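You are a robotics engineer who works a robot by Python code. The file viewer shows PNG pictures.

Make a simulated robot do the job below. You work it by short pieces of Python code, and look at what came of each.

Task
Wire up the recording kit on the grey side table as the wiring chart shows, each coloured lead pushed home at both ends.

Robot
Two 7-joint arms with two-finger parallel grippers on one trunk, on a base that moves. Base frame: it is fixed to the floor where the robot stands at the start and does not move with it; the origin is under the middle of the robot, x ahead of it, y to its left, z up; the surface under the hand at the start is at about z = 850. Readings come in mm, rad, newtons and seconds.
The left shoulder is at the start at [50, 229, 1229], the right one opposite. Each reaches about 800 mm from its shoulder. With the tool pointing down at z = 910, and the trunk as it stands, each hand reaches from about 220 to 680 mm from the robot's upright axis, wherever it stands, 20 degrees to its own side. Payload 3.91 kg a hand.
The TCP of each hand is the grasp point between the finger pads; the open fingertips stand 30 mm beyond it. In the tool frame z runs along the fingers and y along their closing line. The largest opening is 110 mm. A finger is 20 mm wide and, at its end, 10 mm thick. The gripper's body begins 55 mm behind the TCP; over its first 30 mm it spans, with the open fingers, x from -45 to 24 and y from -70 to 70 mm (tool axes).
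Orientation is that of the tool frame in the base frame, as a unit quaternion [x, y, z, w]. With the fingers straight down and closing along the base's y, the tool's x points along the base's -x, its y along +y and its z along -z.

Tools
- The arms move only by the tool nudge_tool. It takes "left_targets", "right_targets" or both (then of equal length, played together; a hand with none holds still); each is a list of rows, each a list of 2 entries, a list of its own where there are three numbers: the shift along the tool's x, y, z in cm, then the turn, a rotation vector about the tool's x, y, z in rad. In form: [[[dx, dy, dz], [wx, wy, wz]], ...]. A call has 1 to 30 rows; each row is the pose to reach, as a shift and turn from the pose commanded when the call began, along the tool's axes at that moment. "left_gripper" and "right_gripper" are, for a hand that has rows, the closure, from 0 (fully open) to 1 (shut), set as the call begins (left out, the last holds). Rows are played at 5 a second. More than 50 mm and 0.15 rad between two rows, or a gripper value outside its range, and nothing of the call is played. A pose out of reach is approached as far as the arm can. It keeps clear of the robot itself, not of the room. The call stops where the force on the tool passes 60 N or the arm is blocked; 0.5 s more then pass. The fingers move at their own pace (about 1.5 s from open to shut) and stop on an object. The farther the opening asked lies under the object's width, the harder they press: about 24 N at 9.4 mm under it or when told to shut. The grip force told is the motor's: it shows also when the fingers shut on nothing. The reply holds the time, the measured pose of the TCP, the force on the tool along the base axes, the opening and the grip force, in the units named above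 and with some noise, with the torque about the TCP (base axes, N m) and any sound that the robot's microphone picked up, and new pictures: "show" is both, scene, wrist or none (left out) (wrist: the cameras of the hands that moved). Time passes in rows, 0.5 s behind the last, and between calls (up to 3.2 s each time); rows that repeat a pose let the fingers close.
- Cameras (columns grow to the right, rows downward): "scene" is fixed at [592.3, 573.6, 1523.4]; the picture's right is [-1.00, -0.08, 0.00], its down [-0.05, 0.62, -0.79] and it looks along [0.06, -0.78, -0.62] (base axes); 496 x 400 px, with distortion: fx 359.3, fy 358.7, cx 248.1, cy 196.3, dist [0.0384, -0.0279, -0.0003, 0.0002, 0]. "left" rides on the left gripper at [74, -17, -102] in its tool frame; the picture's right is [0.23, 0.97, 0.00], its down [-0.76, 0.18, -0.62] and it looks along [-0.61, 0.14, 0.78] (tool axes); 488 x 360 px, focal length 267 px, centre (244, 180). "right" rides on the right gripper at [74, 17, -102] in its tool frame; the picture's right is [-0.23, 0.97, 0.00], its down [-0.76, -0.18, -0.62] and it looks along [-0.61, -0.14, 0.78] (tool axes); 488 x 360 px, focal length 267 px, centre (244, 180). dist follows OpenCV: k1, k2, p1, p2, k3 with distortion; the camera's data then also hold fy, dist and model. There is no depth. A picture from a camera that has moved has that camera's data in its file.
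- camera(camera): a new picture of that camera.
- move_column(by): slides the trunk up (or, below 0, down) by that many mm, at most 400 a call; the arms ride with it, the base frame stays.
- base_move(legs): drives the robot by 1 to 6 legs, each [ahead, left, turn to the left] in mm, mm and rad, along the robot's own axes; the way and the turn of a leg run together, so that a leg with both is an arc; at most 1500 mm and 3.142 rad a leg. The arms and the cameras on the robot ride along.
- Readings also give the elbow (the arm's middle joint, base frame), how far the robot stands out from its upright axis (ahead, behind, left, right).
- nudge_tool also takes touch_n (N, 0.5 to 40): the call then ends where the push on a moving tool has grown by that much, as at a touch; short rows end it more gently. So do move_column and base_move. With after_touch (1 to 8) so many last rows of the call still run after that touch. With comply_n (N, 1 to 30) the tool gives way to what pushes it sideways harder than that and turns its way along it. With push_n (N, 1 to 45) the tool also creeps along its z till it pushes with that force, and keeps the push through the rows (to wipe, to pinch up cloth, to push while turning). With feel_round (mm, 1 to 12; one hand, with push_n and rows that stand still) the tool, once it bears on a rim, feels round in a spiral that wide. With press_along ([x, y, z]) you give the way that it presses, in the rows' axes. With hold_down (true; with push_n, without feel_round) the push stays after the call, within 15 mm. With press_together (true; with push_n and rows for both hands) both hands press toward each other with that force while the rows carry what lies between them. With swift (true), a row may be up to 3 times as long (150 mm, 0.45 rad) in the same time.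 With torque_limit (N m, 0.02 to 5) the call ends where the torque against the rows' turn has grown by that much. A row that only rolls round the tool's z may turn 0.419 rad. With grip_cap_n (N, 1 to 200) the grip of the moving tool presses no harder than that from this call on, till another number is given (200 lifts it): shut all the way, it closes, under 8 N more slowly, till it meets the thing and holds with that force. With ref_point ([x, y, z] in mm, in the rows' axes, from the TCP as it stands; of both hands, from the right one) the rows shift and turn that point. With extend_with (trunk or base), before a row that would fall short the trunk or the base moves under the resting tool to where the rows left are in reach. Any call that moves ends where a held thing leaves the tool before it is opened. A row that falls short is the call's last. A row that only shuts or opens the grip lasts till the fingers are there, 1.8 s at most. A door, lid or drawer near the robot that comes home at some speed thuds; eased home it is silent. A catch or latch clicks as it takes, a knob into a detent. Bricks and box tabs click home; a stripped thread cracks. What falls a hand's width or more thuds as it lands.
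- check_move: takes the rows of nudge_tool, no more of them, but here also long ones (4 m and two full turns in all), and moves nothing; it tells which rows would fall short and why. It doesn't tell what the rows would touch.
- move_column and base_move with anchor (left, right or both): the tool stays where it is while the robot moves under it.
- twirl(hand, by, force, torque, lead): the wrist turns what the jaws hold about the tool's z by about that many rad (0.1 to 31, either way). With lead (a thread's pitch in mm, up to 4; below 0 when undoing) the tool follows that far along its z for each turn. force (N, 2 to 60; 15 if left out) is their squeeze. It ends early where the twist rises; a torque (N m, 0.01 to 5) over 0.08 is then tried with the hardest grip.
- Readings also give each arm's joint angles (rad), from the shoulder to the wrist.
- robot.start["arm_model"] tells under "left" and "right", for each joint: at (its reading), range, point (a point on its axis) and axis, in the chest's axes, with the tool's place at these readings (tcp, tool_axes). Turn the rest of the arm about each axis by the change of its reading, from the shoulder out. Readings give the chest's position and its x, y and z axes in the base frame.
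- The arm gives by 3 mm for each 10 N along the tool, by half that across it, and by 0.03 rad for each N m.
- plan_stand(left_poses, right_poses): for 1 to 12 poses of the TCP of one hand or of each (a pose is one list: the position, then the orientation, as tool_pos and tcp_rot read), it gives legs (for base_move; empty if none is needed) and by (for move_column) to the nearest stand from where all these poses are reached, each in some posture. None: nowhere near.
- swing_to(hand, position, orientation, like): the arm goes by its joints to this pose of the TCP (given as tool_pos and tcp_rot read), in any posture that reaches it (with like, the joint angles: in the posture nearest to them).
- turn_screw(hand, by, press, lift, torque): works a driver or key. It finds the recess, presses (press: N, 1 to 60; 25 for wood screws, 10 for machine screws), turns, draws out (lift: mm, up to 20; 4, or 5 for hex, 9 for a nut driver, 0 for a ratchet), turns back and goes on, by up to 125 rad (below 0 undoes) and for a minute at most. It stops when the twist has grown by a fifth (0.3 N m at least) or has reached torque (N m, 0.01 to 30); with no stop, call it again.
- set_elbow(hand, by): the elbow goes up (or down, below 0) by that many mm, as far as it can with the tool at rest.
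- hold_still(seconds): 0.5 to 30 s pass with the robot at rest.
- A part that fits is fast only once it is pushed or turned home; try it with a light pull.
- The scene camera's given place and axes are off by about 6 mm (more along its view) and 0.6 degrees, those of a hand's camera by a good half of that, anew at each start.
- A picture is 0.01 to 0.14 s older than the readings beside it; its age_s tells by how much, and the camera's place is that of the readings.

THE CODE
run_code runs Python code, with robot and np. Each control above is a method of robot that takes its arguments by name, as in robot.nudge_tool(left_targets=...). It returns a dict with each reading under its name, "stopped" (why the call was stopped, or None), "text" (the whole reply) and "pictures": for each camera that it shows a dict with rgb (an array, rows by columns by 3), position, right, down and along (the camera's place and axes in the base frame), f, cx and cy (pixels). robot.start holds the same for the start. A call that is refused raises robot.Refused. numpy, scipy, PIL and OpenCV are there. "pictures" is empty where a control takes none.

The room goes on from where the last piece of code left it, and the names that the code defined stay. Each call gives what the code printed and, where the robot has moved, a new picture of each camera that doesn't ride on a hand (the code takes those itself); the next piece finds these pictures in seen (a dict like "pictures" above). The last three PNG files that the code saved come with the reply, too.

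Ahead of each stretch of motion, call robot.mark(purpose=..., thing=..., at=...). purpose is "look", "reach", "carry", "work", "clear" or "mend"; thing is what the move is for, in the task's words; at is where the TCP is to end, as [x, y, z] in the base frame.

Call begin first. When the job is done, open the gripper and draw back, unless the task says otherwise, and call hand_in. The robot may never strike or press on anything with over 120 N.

Request:
begin()

```text
The code runs in /workdir/runs/start0.
t: 0.0
left_tool_pos: [415.8, -28.3, 1229.1]
left_tcp_rot: [0.0, 1.0, 0.0, 0.0]
left_force: [0.6, -0.4, -0.2]
left_ft_torque: [0.04, -0.02, -0.03]
left_opening: 110.0
left_grip_force: 0.0
left_joint angles: [2.091, 0.147, -1.625, 1.436, -1.065, 1.662, -1.84]
left_elbow: [321.6, 252.8, 1379.3]
right_tool_pos: [273.6, -356.0, 1173.9]
right_tcp_rot: [-0.001, 1.0, 0.001, 0.0]
right_force: [1.3, 0.3, -0.1]
right_ft_torque: [0.01, 0.01, 0.0]
right_opening: 110.1
right_grip_force: 0.1
right_joint angles: [0.374, 1.641, 0.136, 2.285, -1.169, 1.902, -2.368]
right_elbow: [62.1, -536.9, 1258.3]
trunk travel left (down, up): [-449.0, 54.0]
robot x, y, heading: [-1.2, -0.3, -0.0]
stands out: [461.0, 295.0, 311.0, 603.0]
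chest position: [0.4, 1.0, 1228.5]
chest axes: [[1.0, 0.0, 0.0], [0.0, 1.0, 0.0], [0.0, 0.0, 1.0]]
at 0 s; pictures: scene
```

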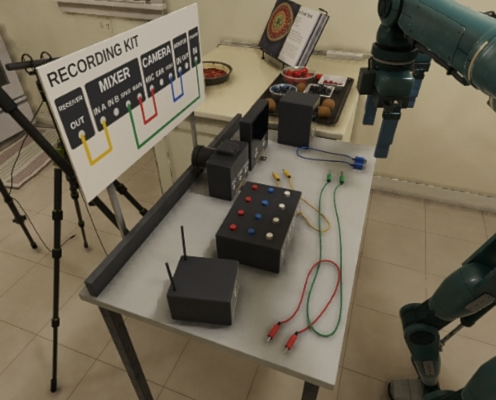

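```python
from PIL import Image
import cv2
print(robot.start.keys())
print(robot.start['arm_model'])
P={}
for c in ['scene','left','right']:
    r=robot.camera(camera=c)
    p=r['pictures'][c]; P[c]=p
    print(c,{k:v for k,v in p.items() if k!='rgb'})
    Image.fromarray(p['rgb']).resize((p['rgb'].shape[1]*3,p['rgb'].shape[0]*3),Image.LANCZOS).save(c+'.png')
```

```text
dict_keys(['stopped', 'text', 't', 'left_tool_pos', 'left_tcp_rot', 'left_force', 'left_ft_torque', 'left_opening', 'left_grip_force', 'left_joint angles', 'left_elbow', 'right_tool_pos', 'right_tcp_rot', 'right_force', 'right_ft_torque', 'right_opening', 'right_grip_force', 'right_joint angles', 'right_elbow', 'trunk travel left (down, up)', 'robot x, y, heading', 'stands out', 'chest position', 'chest axes', 'pictures', 'arm_model'])
{'left': {'at': [2.0909, 0.14678, -1.62455, 1.43693, -1.06395, 1.6612, -1.8401], 'range': [[-1.15192, 2.96706], [-0.40143, 2.56563], [-2.56563, 2.56563], [0.03491, 2.51327], [-2.86234, 2.86234], [-2.00713, 2.00713], [-3.00197, 3.00197]], 'point': [[50.0, 164.6, 0.0], [50.0, 229.0, 0.0], [129.8, 242.6, 45.7], [319.2, 254.6, 152.9], [361.4, 168.0, 171.4], [415.8, -27.7, 190.0], [415.8, -27.8, 135.0]], 'axis': [[0.0, -1.0, 0.0], [-0.4969, 0.0, 0.8678], [-0.8585, -0.1462, -0.4916], [0.4894, 0.0531, -0.8704], [-0.2666, 0.9595, -0.0913], [0.9635, 0.2678, 0.0004], [-0.0006, 0.0008, 1.0]], 'slides': [False, False, False, False, False, False, False], 'tcp': [415.9, -27.9, 0.0], 'tool_axes': [[-1.0, -0.0018, -0.0006], [-0.0018, 1.0, -0.0008], [0.0006, -0.0008, -1.0]]}, 'right': {'at': [0.37333, 1.64113, 0.13683, 2.28429, -1.16989, 1.90311, -2.36876], 'range': [[-1.15192, 2.96706], [-0.40143, 2.56563], [-2.56563, 2.56563], [0.03491, 2.51327], [-2.86234, 2.86234], [-2.00713, 2.00713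], [-3.00197, 3.00197]], 'point': [[50.0, -164.6, 0.0], [50.0, -229.0, 0.0], [47.6, -321.8, 6.1], [59.5, -538.0, 30.0], [135.5, -489.6, 68.7], [273.5, -355.0, 135.3], [273.5, -355.0, 80.3]], 'axis': [[0.0, -1.0, 0.0], [-0.9311, 0.0, -0.3647], [-0.0256, -0.9975, 0.0654], [-0.4874, 0.0696, 0.8704], [0.6767, 0.6602, 0.3261], [-0.6983, 0.7158, 0.0], [0.0, -0.0001, -1.0]], 'slides': [False, False, False, False, False, False, False], 'tcp': [273.5, -355.0, -54.7], 'tool_axes': [[-1.0, -0.0003, 0.0], [-0.0003, 1.0, -0.0001], [0.0, -0.0001, -1.0]]}}
scene {'position': array([ 592.3,  573.6, 1523.4]), 'right': array([-0.9966, -0.0821,  0.    ]), 'down': array([-0.0507,  0.6153, -0.7867]), 'along': array([ 0.0646, -0.784 , -0.6174]), 'f': 359.3, 'cx': 248.1, 'cy': 196.3, 'fy': 358.7, 'dist': array([ 0.0384, -0.0279, -0.0003,  0.0002,  0.    ]), 'model': 'radial', 'age_s': 0.065}
left {'position': array([ 340.9,  -46.1, 1328.8]), 'right': array([-0.2293,  0.9733, -0.0015]), 'down': array([0.7601, 0.1801, 0.6244]), 'along': array([ 0.6081,  0.1421, -0.7811]), 'f': 266.9, 'cx': 244.0, 'cy': 180.0, 'age_s': 0.027}
right {'position': array([ 198.6, -337.1, 1275.5]), 'right': array([ 0.227 ,  0.9739, -0.001 ]), 'down': array([ 0.7622, -0.177 ,  0.6227]), 'along': array([ 0.6063, -0.1421, -0.7825]), 'f': 266.9, 'cx': 244.0, 'cy': 180.0, 'age_s': 0.025}
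at 0 s; pictures: scene.png, left.png, right.png
```

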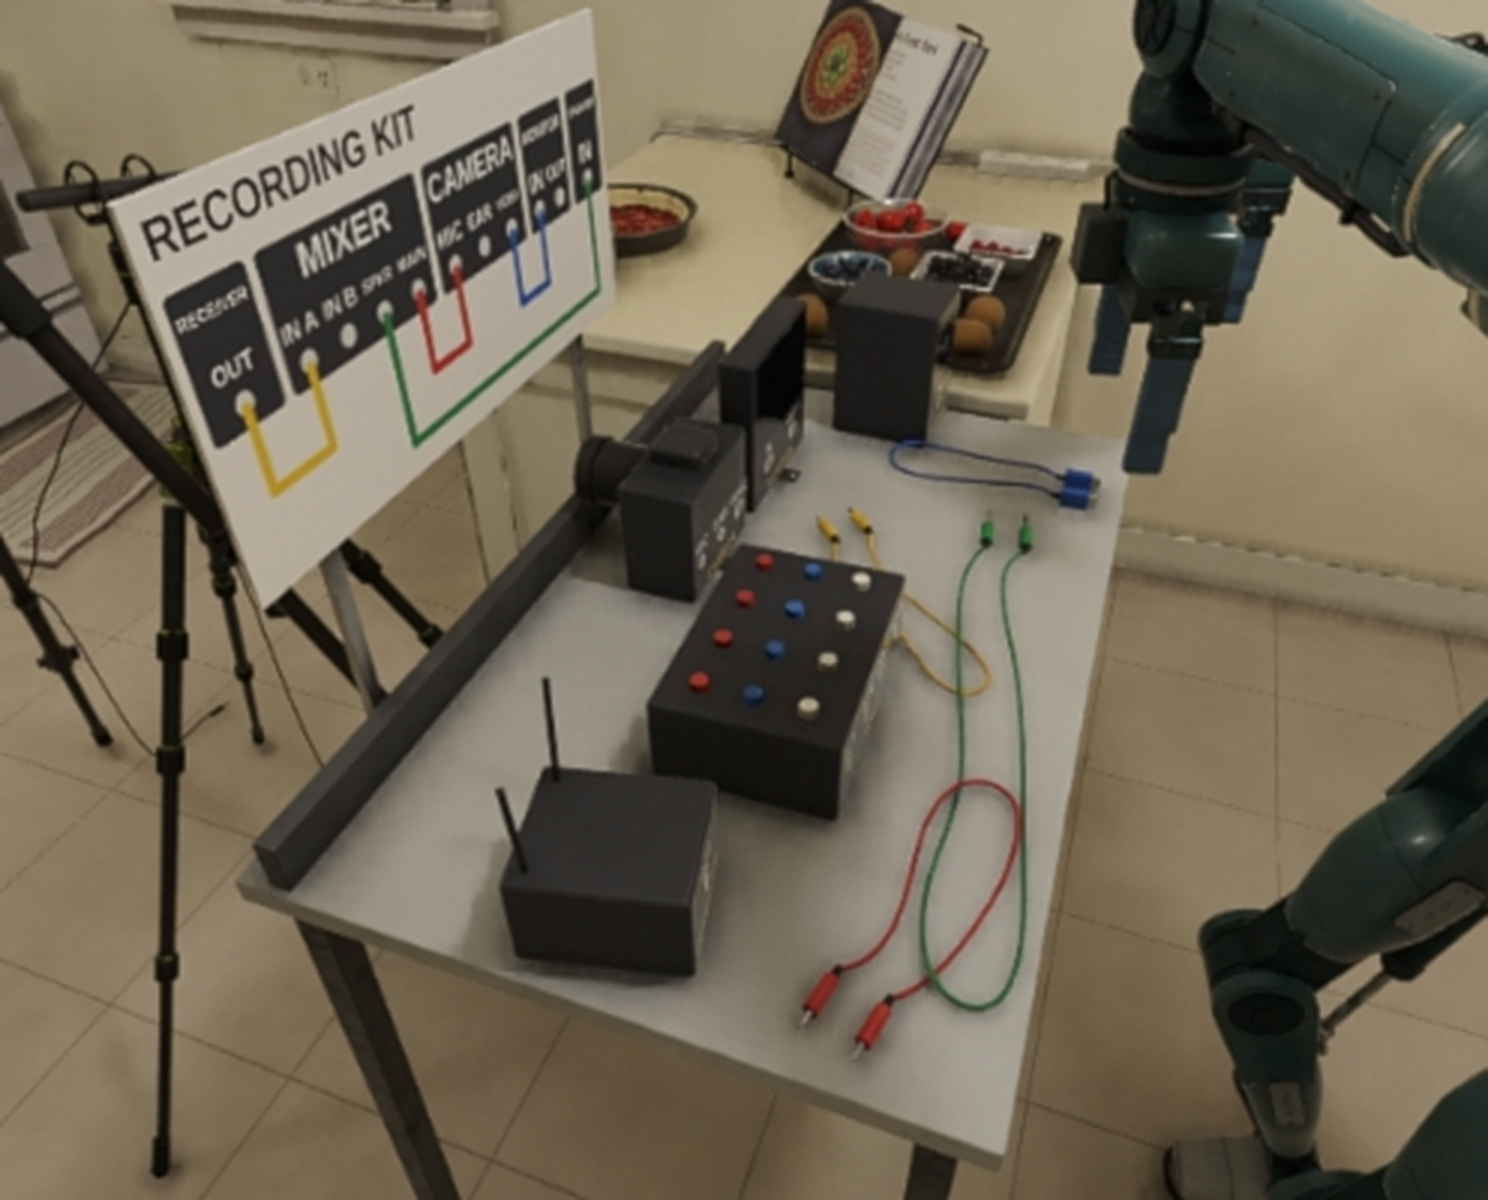

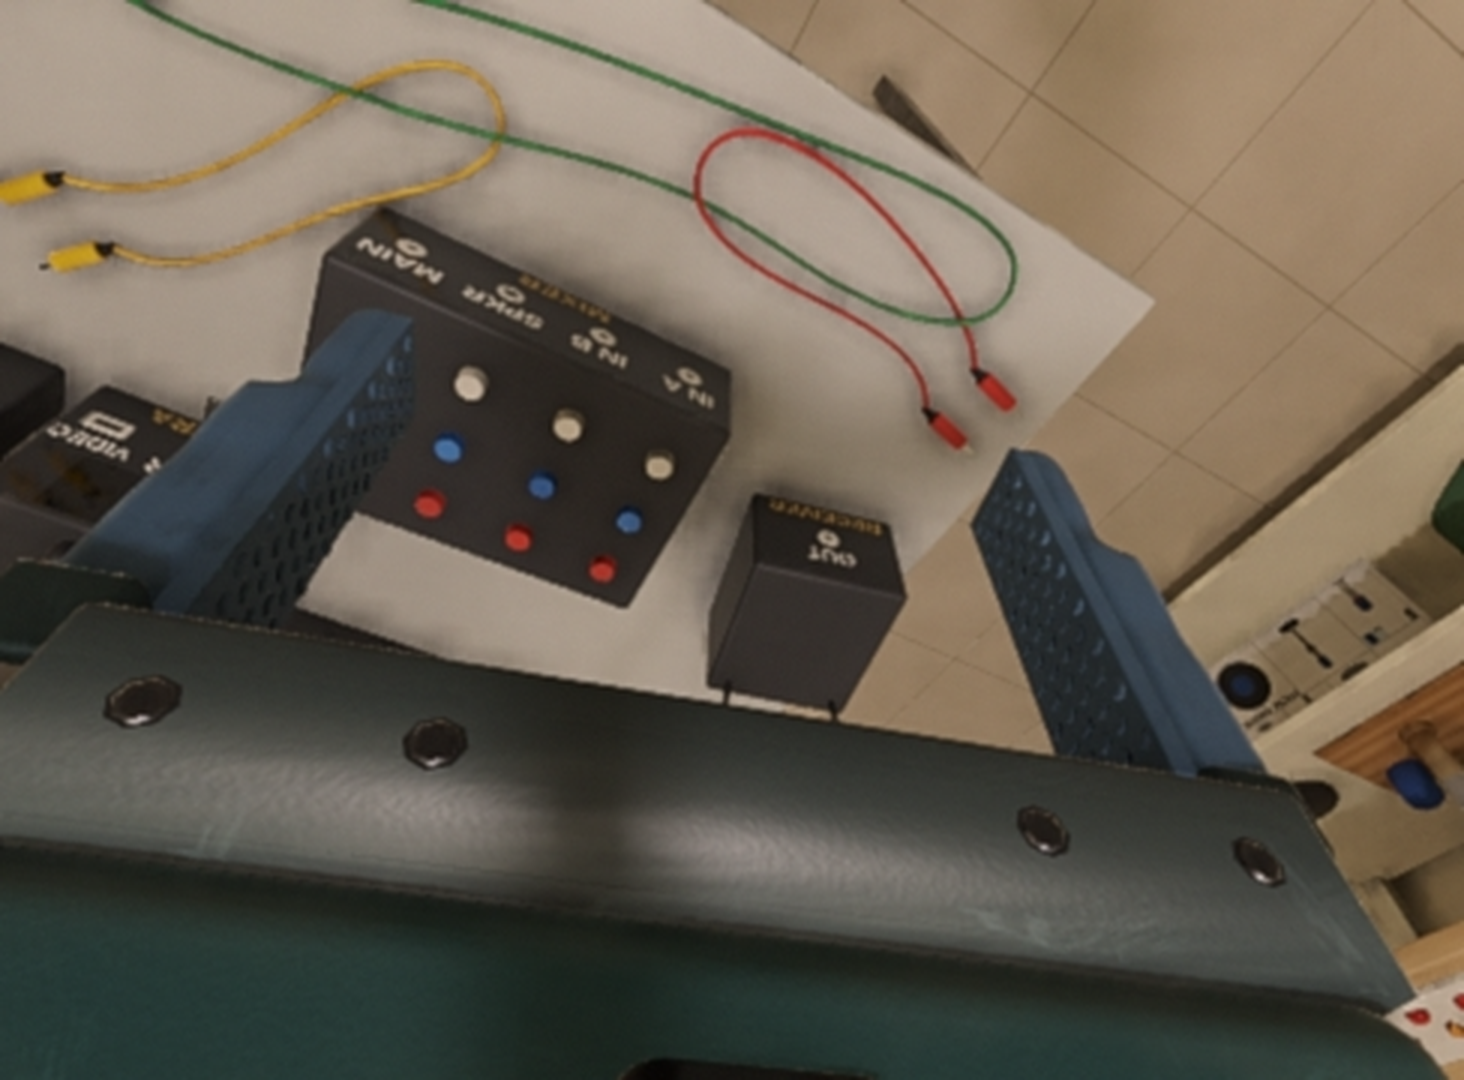

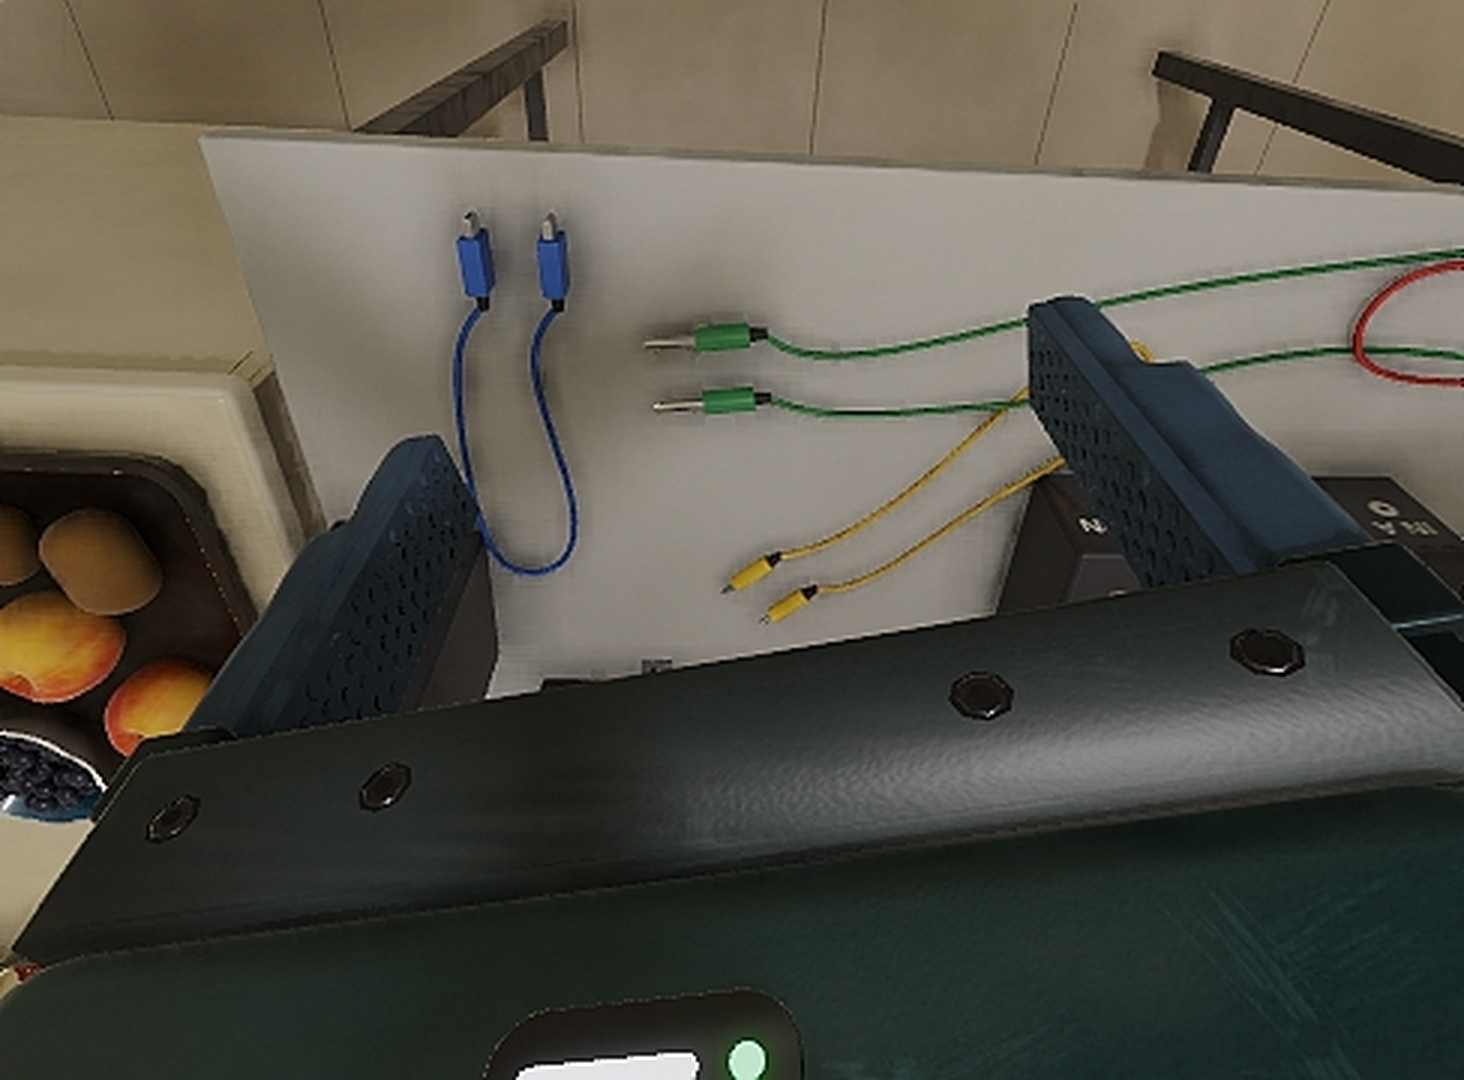

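```python
from scipy.spatial.transform import Rotation as Rot, Slerp
np.set_printoptions(precision=2,suppress=True,linewidth=150)
def shot(c,n=6):
    ps=[robot.camera(camera=c)['pictures'][c] for i in range(n)]
    p=dict(ps[-1]); p['rgb']=np.mean([q['rgb'].astype(float) for q in ps],0).round().astype(np.uint8)
    for k in ['position','right','down','along']: p[k]=np.mean([q[k] for q in ps],0)
    return p
def ray(p,u,v):
    if 'dist' in p:
        K=np.array([[p['f'],0,p['cx']],[0,p['fy'],p['cy']],[0,0,1]])
        x,y=cv2.undistortPoints(np.array([[[u,v]]],float),K,np.array(p['dist']))[0,0]
    else:
        x=(u-p['cx'])/p['f']; y=(v-p['cy'])/p['f']
    d=x*p['right']+y*p['down']+p['along']
    return np.array(p['position']),d/np.linalg.norm(d)
def onz(p,u,v,z):
    o,d=ray(p,u,v); return o+d*(z-o[2])/d[2]
def proj(p,X):
    X=np.atleast_2d(X)-p['position']
    c=np.stack([X@p['right'],X@p['down'],X@p['along']],1)
    x=c[:,0]/c[:,2]; y=c[:,1]/c[:,2]
    if 'dist' in p:
        k1,k2,p1,p2,k3=p['dist']; r2=x*x+y*y; s=1+k1*r2+k2*r2*r2
        x,y=x*s+2*p1*x*y+p2*(r2+2*x*x),y*s+p1*(r2+2*y*y)+2*p2*x*y
    return np.squeeze(np.stack([p['cx']+p['f']*x,p['cy']+p.get('fy',p['f'])*y],1))
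def tri(obs):
    A=np.zeros((3,3));b=np.zeros(3);rs=[]
    for p,u,v in obs:
        o,d=ray(p,u,v);M=np.eye(3)-np.outer(d,d);A+=M;b+=M@o;rs.append((o,M))
    X=np.linalg.solve(A,b)
    return X,np.array([np.linalg.norm(M@(X-o)) for o,M in rs])
def crop(p,u0,v0,u1,v1,name,s=None,gamma=1.0,marks=(),step=10):
    im=p['rgb'][v0:v1,u0:u1].astype(float)/255
    im=(im**gamma*255).astype(np.uint8)
    if s is None: s=int(min(1400/(u1-u0),1100/(v1-v0)))
    im=cv2.resize(im,None,fx=s,fy=s,interpolation=cv2.INTER_CUBIC)
    for u in range((u0//step+1)*step,u1,step):
        x=int((u-u0+0.5)*s); cv2.line(im,(x,0),(x,8),(0,255,255),1); cv2.putText(im,str(u),(x-12,20),0,0.4,(0,255,255),1)
        for v in range((v0//step+1)*step,v1,step):
            cv2.circle(im,(x,int((v-v0+0.5)*s)),1,(0,255,255),-1)
    for v in range((v0//step+1)*step,v1,step):
        y=int((v-v0+0.5)*s); cv2.line(im,(0,y),(8,y),(0,255,255),1); cv2.putText(im,str(v),(10,y+4),0,0.4,(0,255,255),1)
    for m in marks:
        cv2.drawMarker(im,(int((m[0]-u0+0.5)*s),int((m[1]-v0+0.5)*s)),(255,0,255),cv2.MARKER_CROSS,12,1)
    Image.fromarray(im).save(name); print(name,'scale',s,'origin',u0,v0)
S0=shot('scene',10);L0=shot('left',8);R0=shot('right',8)
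crop(S0,30,0,215,205,'a.png')
crop(S0,180,80,385,240,'b.png',gamma=0.6)
crop(S0,150,170,370,370,'c.png',gamma=0.6)
```

```text
a.png scale 5 origin 30 0
b.png scale 6 origin 180 80
c.png scale 5 origin 150 170
at 0 s; pictures: a.png, b.png, c.png
```

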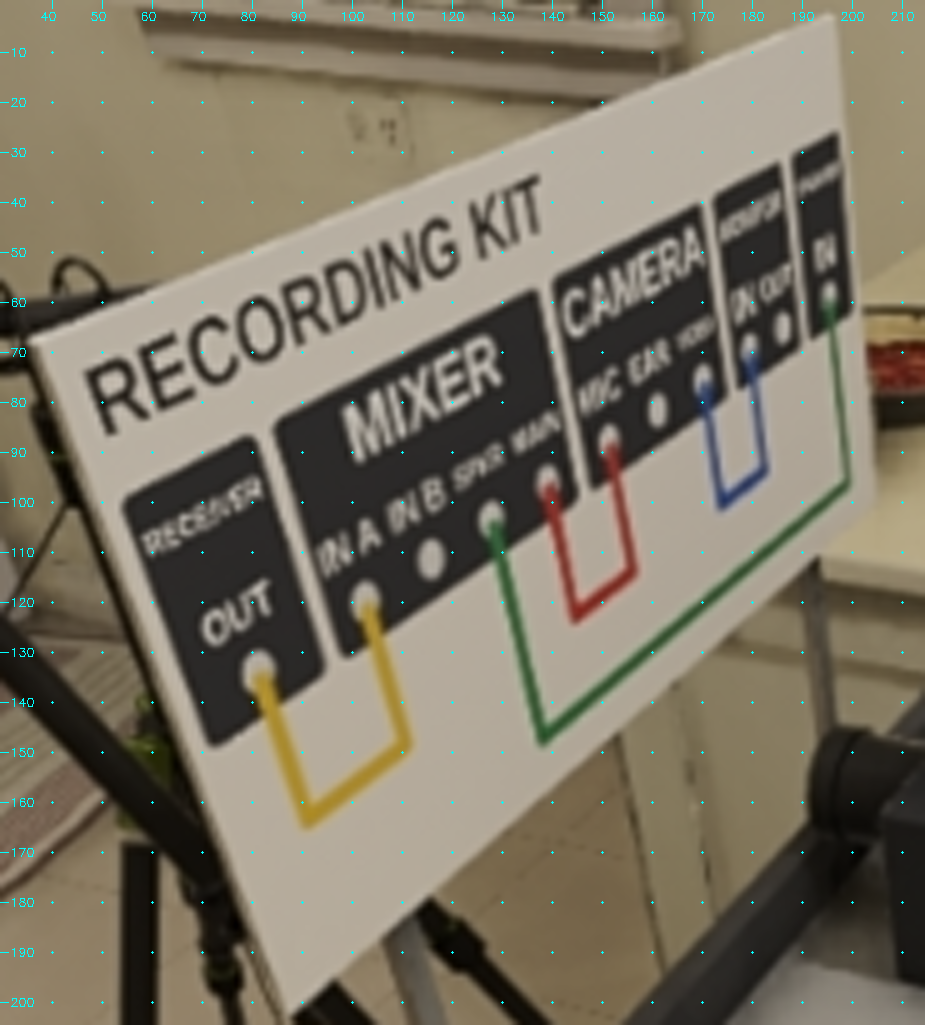

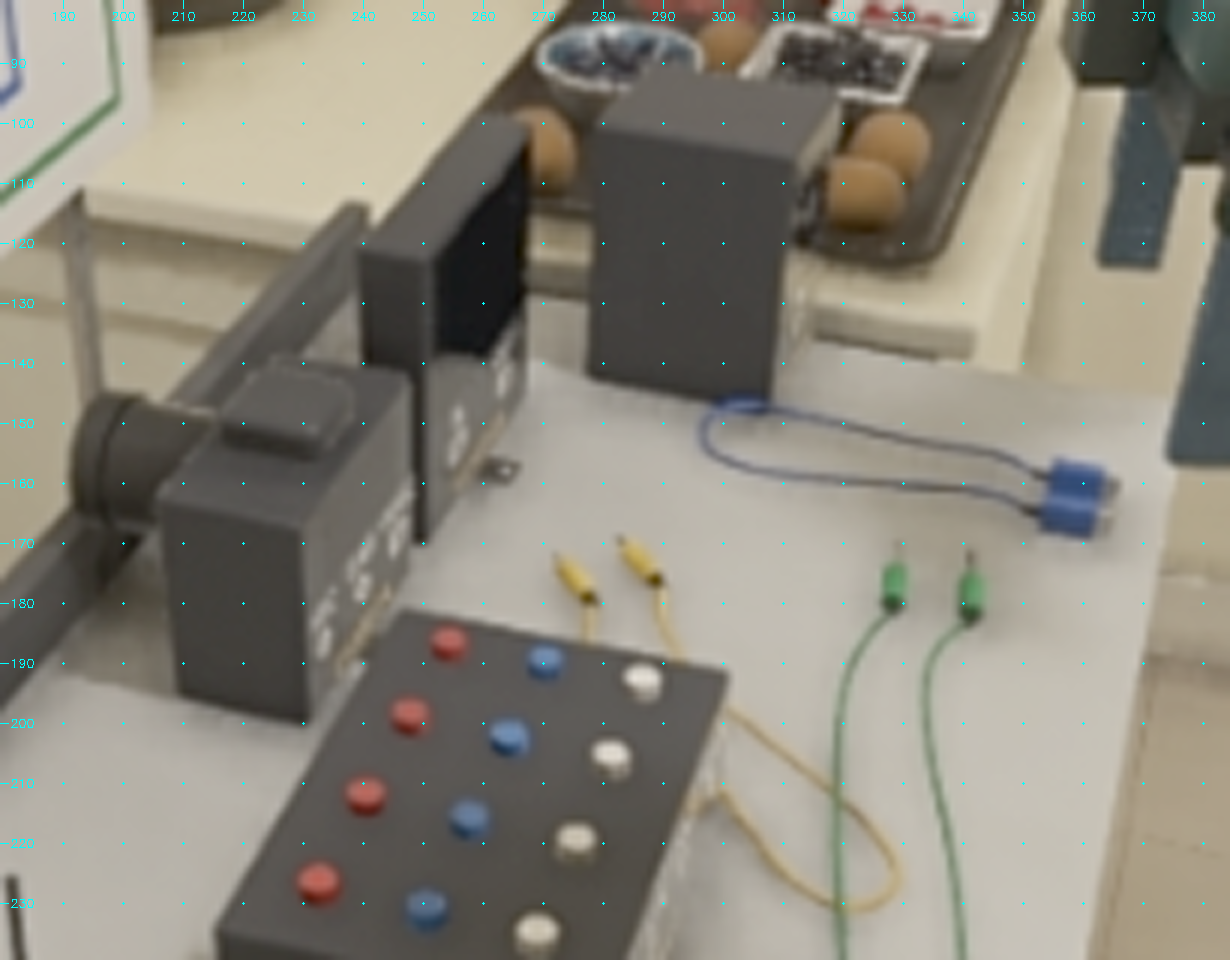

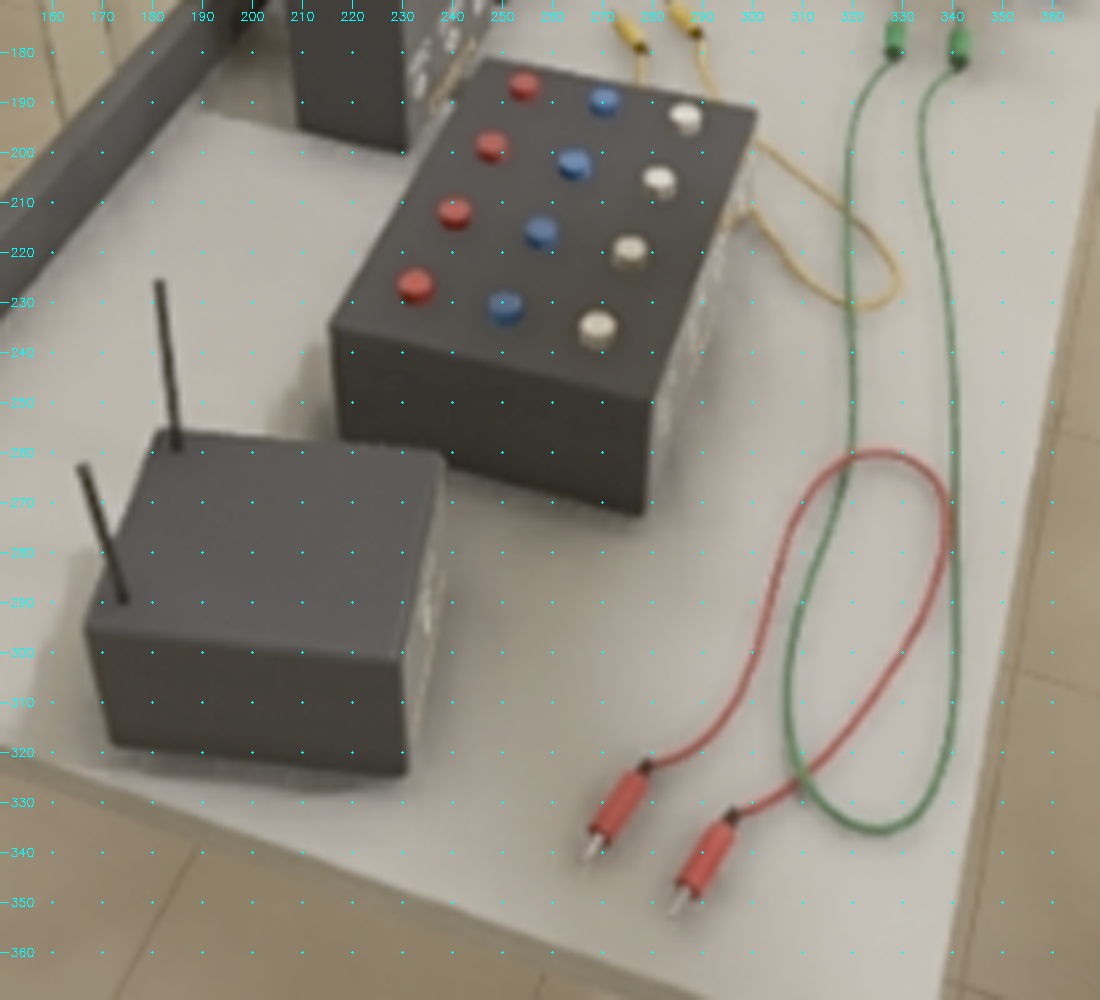

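```python
crop(L0,0,0,190,170,'a.png',gamma=0.7)
crop(L0,160,20,350,210,'b.png',gamma=0.7)
crop(R0,130,50,300,230,'c.png',gamma=0.7)
```

```text
a.png scale 6 origin 0 0
b.png scale 5 origin 160 20
c.png scale 6 origin 130 50
at 0 s; pictures: a.png, b.png, c.png
```

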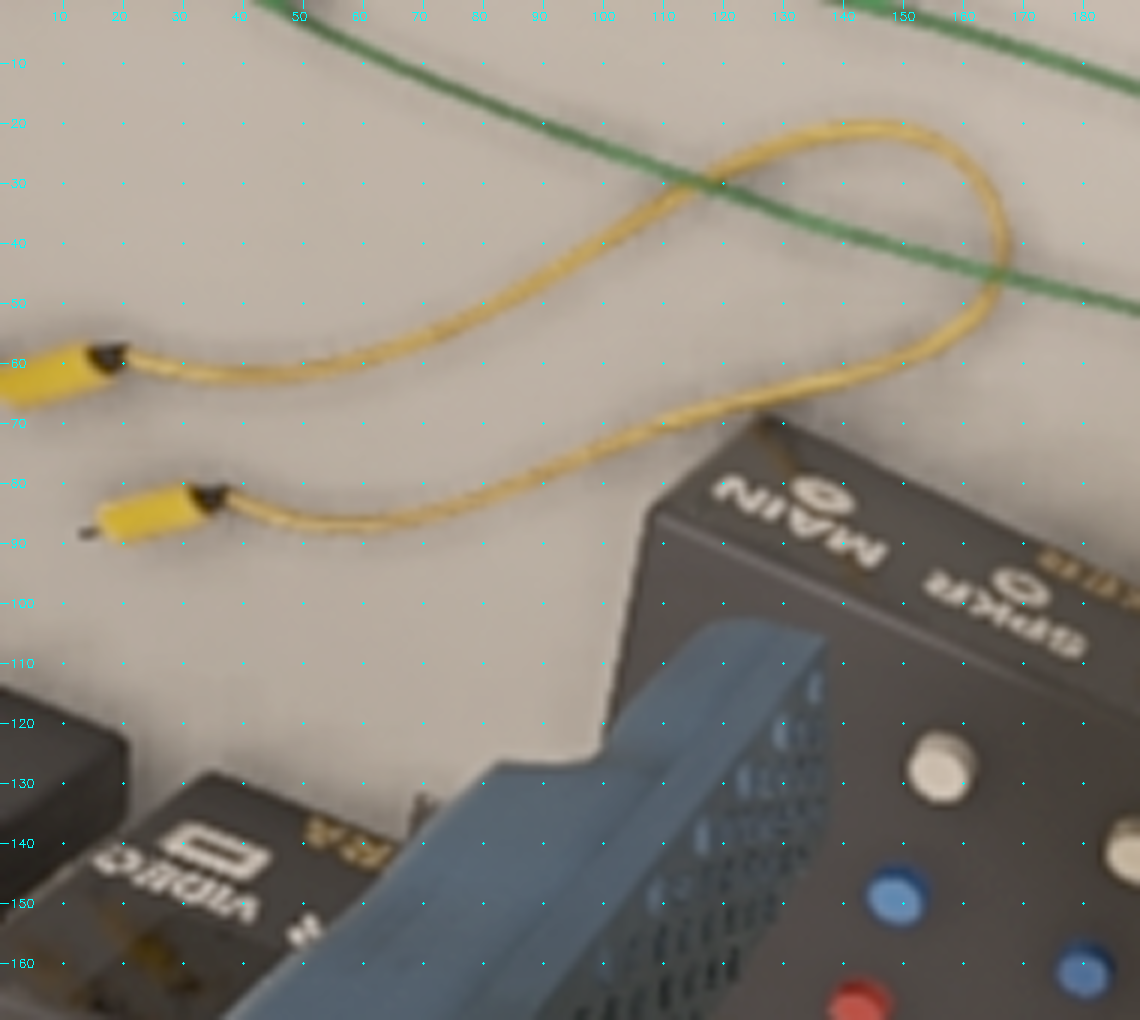

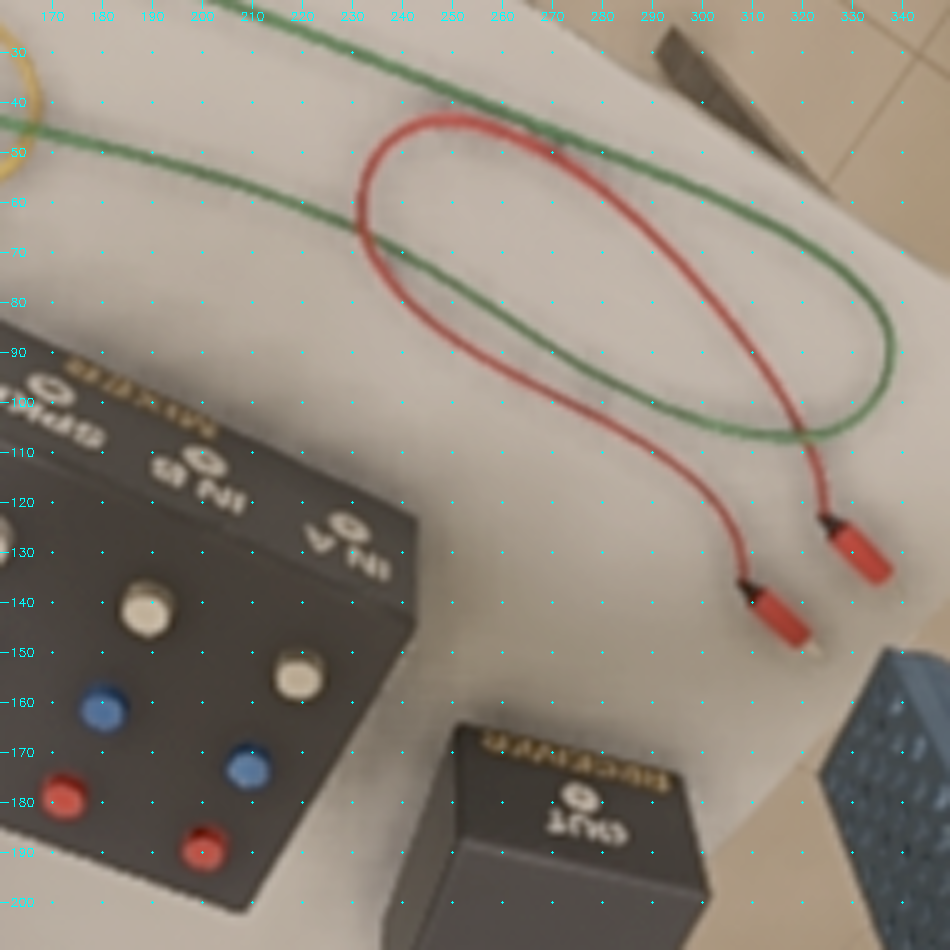

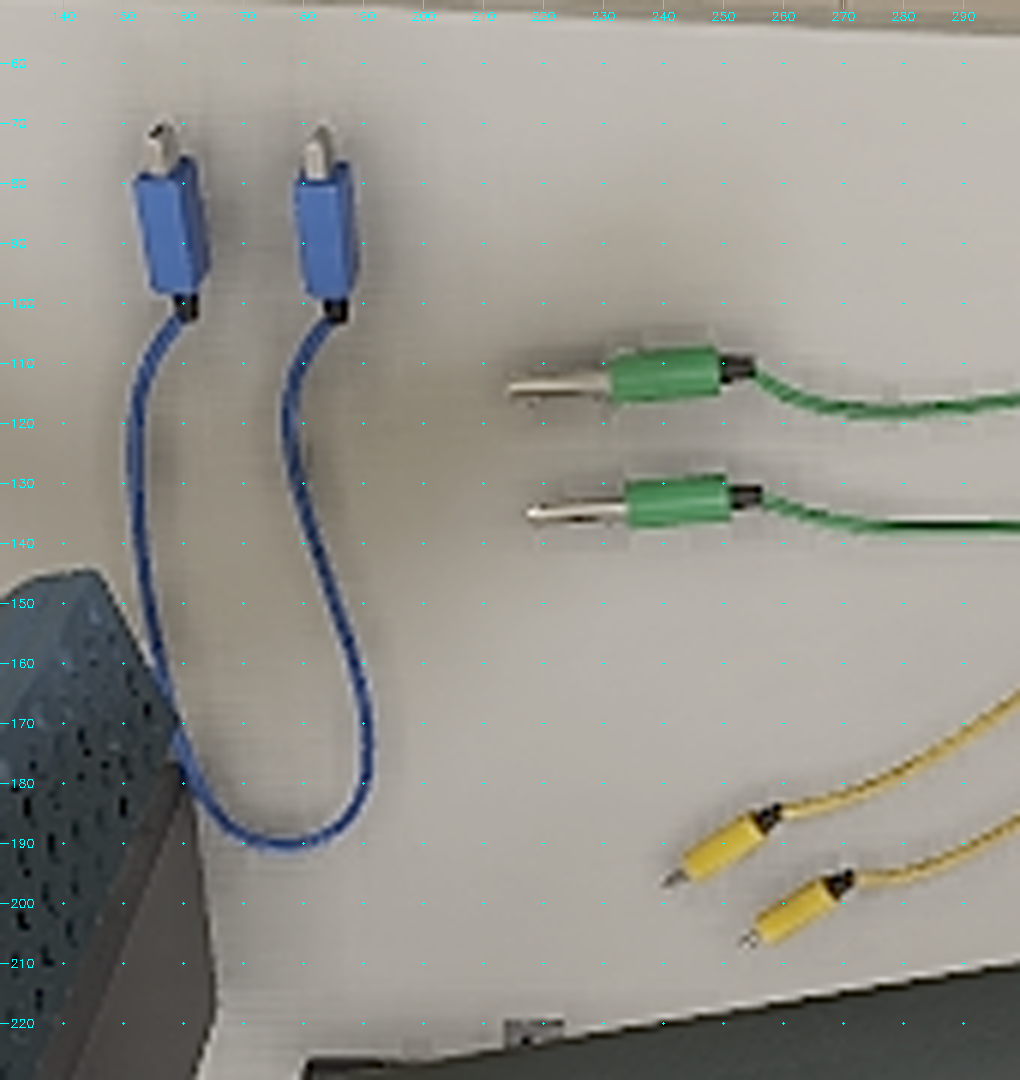

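```python
F={
'w1':[(S0,269,234.5),(L0,219.3,155.3)],
'w2':[(S0,275.3,219),(L0,188.5,142.3)],
'w3':[(S0,281.2,205),(L0,156,128)],
'r1':[(S0,232.5,226),(L0,200.3,189.7)],
'red1':[(S0,278.7,322.5),(L0,309,137.5)],
'red2':[(S0,296,332.5),(L0,325.5,124.3)],
'y1':[(S0,277.6,179),(L0,34,82),(R0,269.5,196.7)],
'y2':[(S0,288.7,176),(L0,17,59),(R0,257.3,185.5)],
'y1h':[(L0,34,82),(R0,269.5,196.7)],
'y2h':[(L0,17,59),(R0,257.3,185.5)],
'g1':[(S0,328.2,180.5),(R0,253.5,132)],
'g2':[(S0,341.3,182),(R0,252.3,110.5)],
'b1':[(S0,351.5,164.5),(R0,185.5,101)],
'b2':[(S0,353,158.5),(R0,160.3,100.5)],
'mixFLb':[(S0,278,272.5),(L0,243,123)],
'mixFLt':[(S0,280,249.5),(L0,243,144)],
'mixFRt':[(S0,301,191.5),(L0,107.5,85)],
'mixBLt':[(S0,215.5,234.5),(L0,208.5,202)],
'recFLb':[(S0,231,324.7),(L0,295.8,174.3)],
'recFLt':[(S0,229.3,301),(L0,301.7,199)],
'recFRt':[(S0,238.5,260.3),(L0,252,187.3)],
'tabFL':[(S0,334,386),(L0,384,99.7)],
'tabFR':[(S0,377,147),(R0,67,46)],
}
for k,o in F.items(): print(k,*tri(o))
def topview(p,x0,x1,y0,y1,z,s=1.5):
    # picture: up = +x, left = +y
    xs=np.arange(x1,x0,-1/s); ys=np.arange(y1,y0,-1/s)
    X,Y=np.meshgrid(xs,ys,indexing='ij')
    uv=proj(p,np.stack([X.ravel(),Y.ravel(),np.full(X.size,z)],1)).reshape(*X.shape,2).astype(np.float32)
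    im=cv2.remap(p['rgb'],uv[...,0],uv[...,1],cv2.INTER_CUBIC)
    st=50 if s<3 else 10
    for x in range(int(np.ceil(x0/st))*st,int(x1),st):
        r=int((x1-x)*s); cv2.putText(im,str(x),(2,r+4),0,0.4,(0,255,255),1)
        for y in range(int(np.ceil(y0/st))*st,int(y1),st):
            cv2.circle(im,(int((y1-y)*s),r),1,(0,255,255),-1)
    for y in range(int(np.ceil(y0/st))*st,int(y1),st):
        cv2.putText(im,str(y),(int((y1-y)*s)-14,12),0,0.4,(0,255,255),1)
    return im
Image.fromarray(topview(S0,200,900,-600,450,853,1.4)).save('a.png')
Image.fromarray(topview(L0,200,900,-600,450,853,1.4)).save('b.png')
Image.fromarray(topview(R0,200,900,-600,450,853,1.4)).save('c.png')
```

```text
w1 [595.47 -28.55 942.3 ] [2.83 2.83]
w2 [581.91 -82.89 942.72] [2.53 2.53]
w3 [ 567.74 -136.35  943.34] [1.93 1.93]
r1 [682.25 -50.58 941.58] [2.11 2.11]
red1 [567.56 142.53 857.99] [3.88 3.88]
red2 [532.76 162.51 858.46] [4.02 4.02]
y1 [ 577.19 -369.29  857.95] [1.89 1.92 1.65]
y2 [ 542.06 -388.06  857.91] [2.1  2.78 1.77]
y1h [ 580.94 -370.96  854.11] [0.44 0.44]
y2h [ 546.77 -390.47  852.05] [0.21 0.21]
g1 [ 417.63 -371.09  861.08] [2.08 2.08]
g2 [ 378.05 -364.8   862.03] [2.21 2.21]
b1 [ 334.99 -463.01  867.05] [3.73 3.73]
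b2 [ 324.88 -501.02  867.51] [3.96 3.96]
mixFLb [570.06   7.15 853.4 ] [3.06 3.06]
mixFLt [569.54   7.43 932.63] [3.13 3.13]
mixFRt [ 515.78 -208.15  936.39] [3.29 3.29]
mixBLt [720.61 -30.04 930.75] [2.41 2.41]
recFLb [665.62 151.47 851.61] [3.71 3.71]
recFLt [666.44 151.37 932.28] [3.61 3.61]
recFRt [659.17  46.46 932.86] [3.57 3.57]
tabFL [466.05 254.6  844.45] [4.64 4.64]
tabFR [ 223.58 -601.57  857.8 ] [3.46 3.46]
at 0 s; pictures: a.png, b.png, c.png
```

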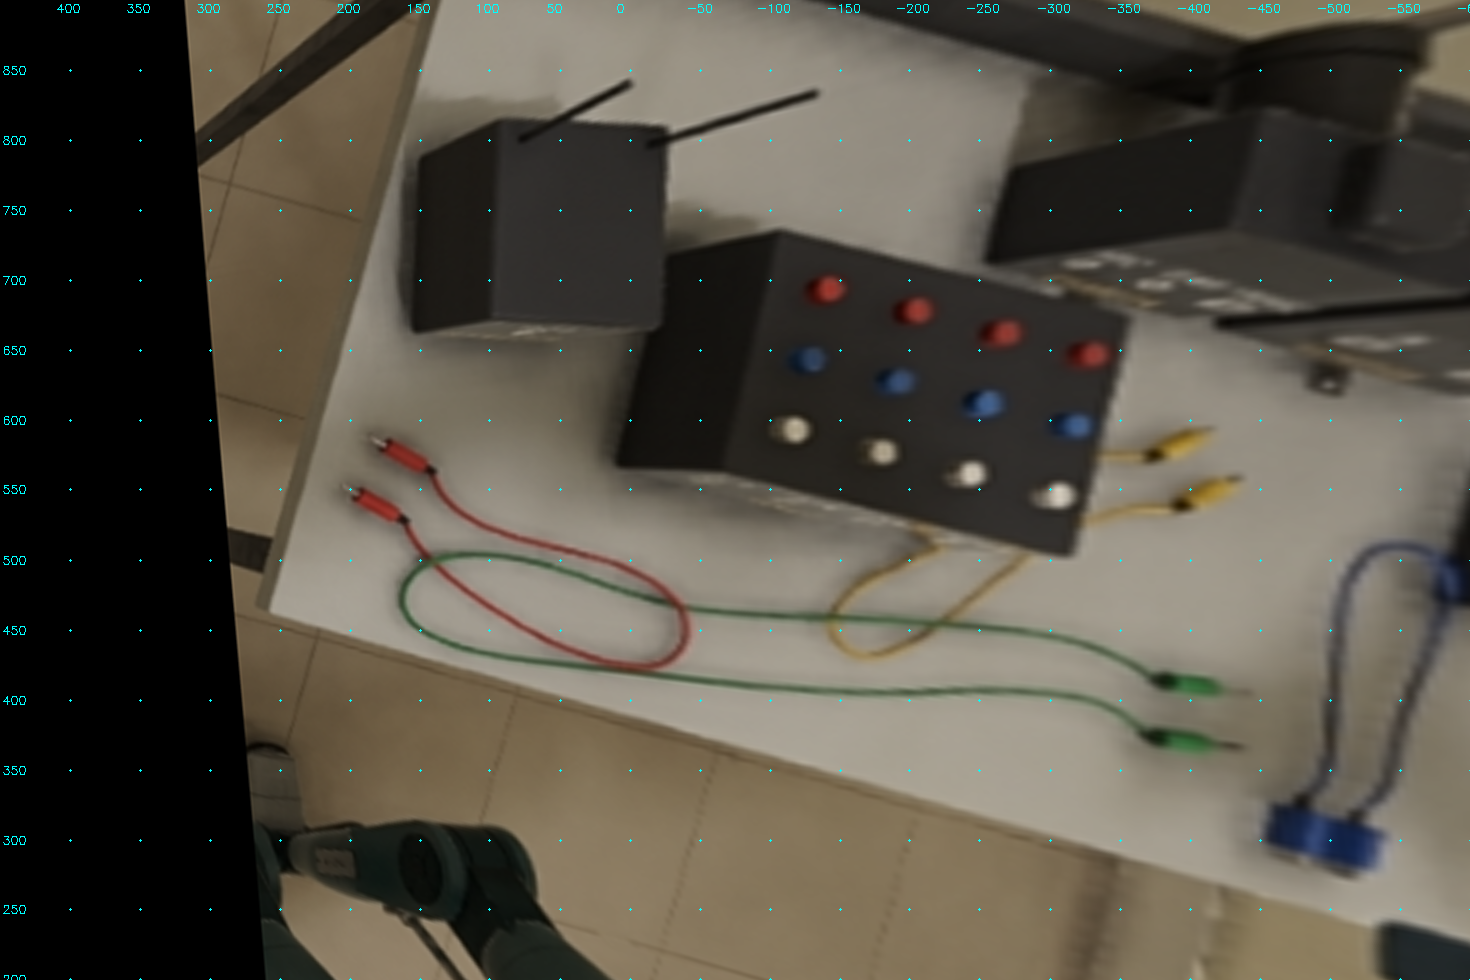

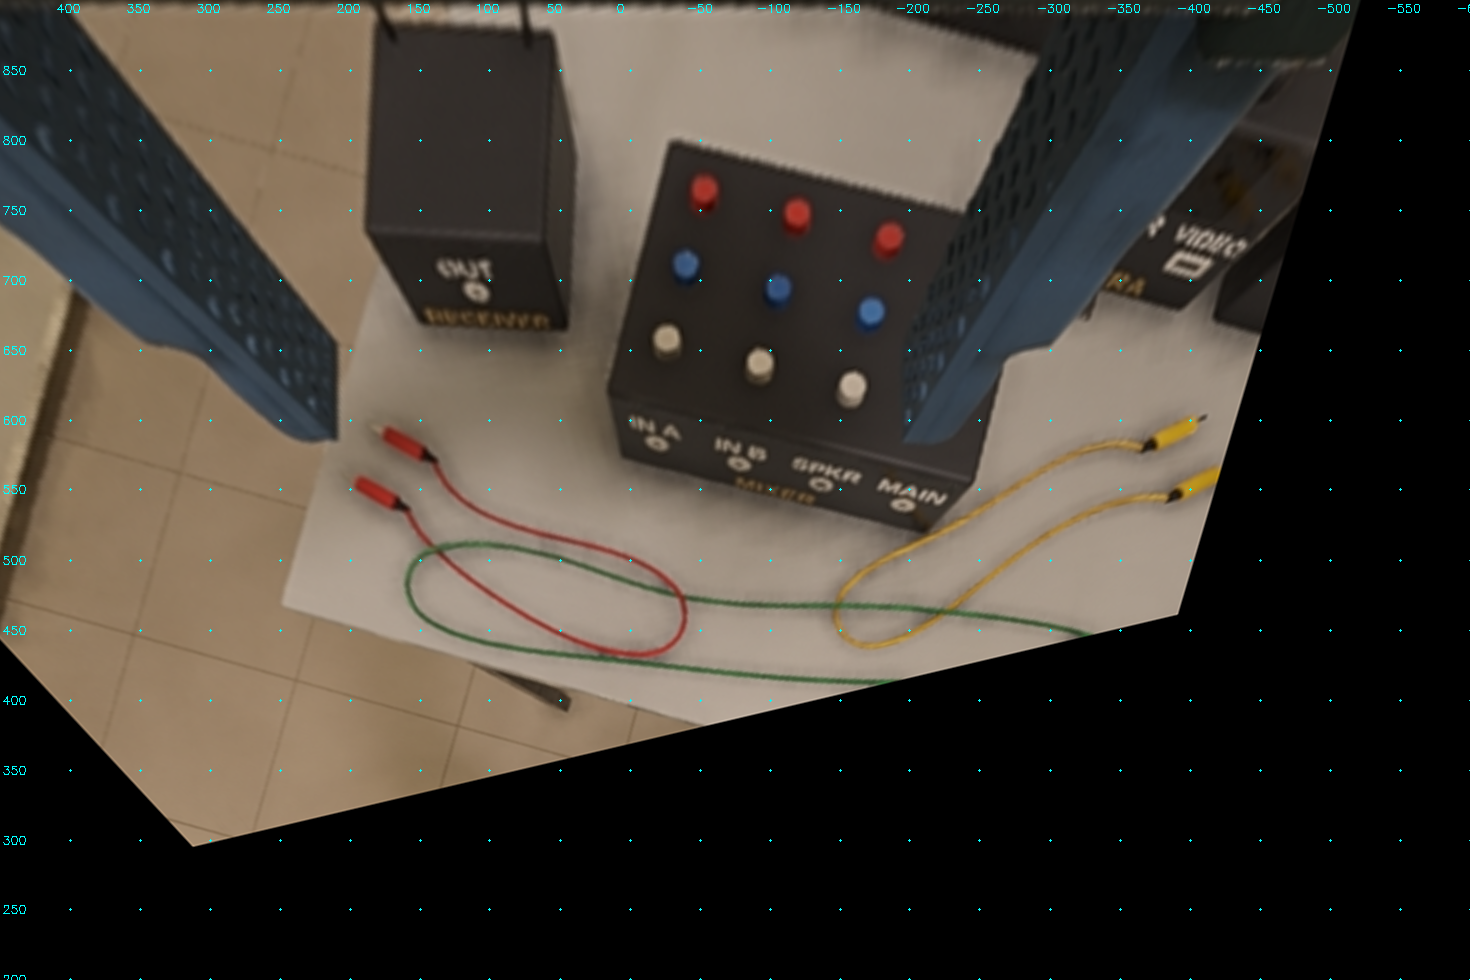

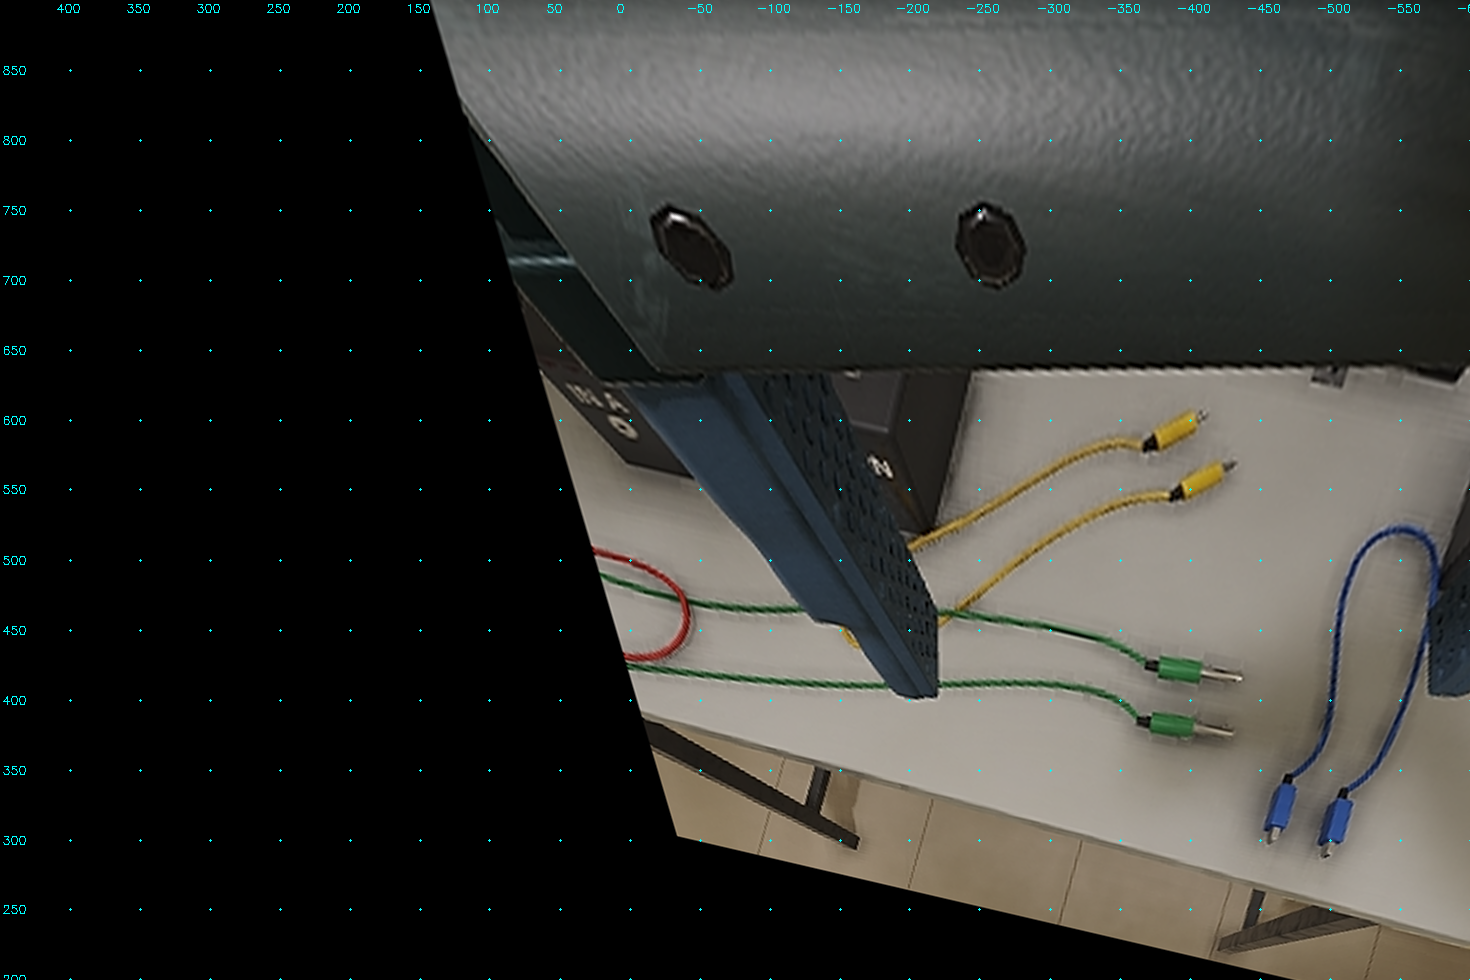

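```python
def faceview(p,A,B,z0,z1,s=6,m=10,gamma=0.6):
    A=np.array(A,float);B=np.array(B,float);L=np.linalg.norm(B-A);e=(B-A)/L
    ts=np.arange(-m,L+m,1/s); zs=np.arange(z1,z0,-1/s)
    Z,T=np.meshgrid(zs,ts,indexing='ij')
    X=np.stack([A[0]+T.ravel()*e[0],A[1]+T.ravel()*e[1],Z.ravel()],1)
    uv=proj(p,X).reshape(*Z.shape,2).astype(np.float32)
    im=cv2.remap(p['rgb'],uv[...,0],uv[...,1],cv2.INTER_CUBIC)
    im=((im/255.)**gamma*255).astype(np.uint8)
    for z in range(int(np.ceil(z0/10))*10,int(z1),10):
        r=int((z1-z)*s); cv2.putText(im,str(z),(2,r+4),0,0.4,(0,255,255),1)
        for t in range(0,int(L+m),10): cv2.circle(im,(int((t+m)*s),r),1,(0,255,255),-1)
    for t in range(0,int(L+m),10): cv2.putText(im,str(t),(int((t+m)*s)-8,12),0,0.4,(0,255,255),1)
    return im
a=faceview(L0,(573,6),(520,-212),840,945,5)
b=faceview(L0,(715,-255),(679,-392),840,945,5)
W=max(a.shape[1],b.shape[1])
pad=lambda im,W:np.pad(im,((0,0),(0,W-im.shape[1]),(0,0)))
Image.fromarray(np.vstack([pad(a,W),pad(b,W)])).save('a.png')
crop(S0,340,0,460,175,'b.png',gamma=0.55)
for n,(u,v) in dict(camFL=(230.5,200),camFR=(247.5,175),monFL=(250.5,170),monFR=(267,145),spkBL=(277.5,142.5),spkFL=(308,147),spkFR=(315.5,134)).items(): print(n,onz(S0,u,v,850))
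a=faceview(S0,onz(S0,230.5,200,850)[:2],onz(S0,247.5,175,850)[:2],840,1040,2.5)
b=faceview(S0,onz(S0,250.5,170,850)[:2],onz(S0,267,145,850)[:2],840,1040,2.5)
c=faceview(S0,onz(S0,308,147,850)[:2],onz(S0,315.5,134,850)[:2],840,1040,2.5)
Image.fromarray(np.hstack([a,b,c])).save('c.png')
```

```text
b.png scale 6 origin 340 0
camFL [ 713.83 -259.26  850.  ]
camFR [ 674.04 -394.44  850.  ]
monFL [ 666.48 -424.53  850.  ]
monFR [ 618.27 -594.8   850.  ]
spkBL [ 579.83 -616.52  850.  ]
spkFL [ 467.7  -592.24  850.  ]
spkFR [ 434.03 -694.38  850.  ]
at 0 s; pictures: a.png, b.png, c.png
```

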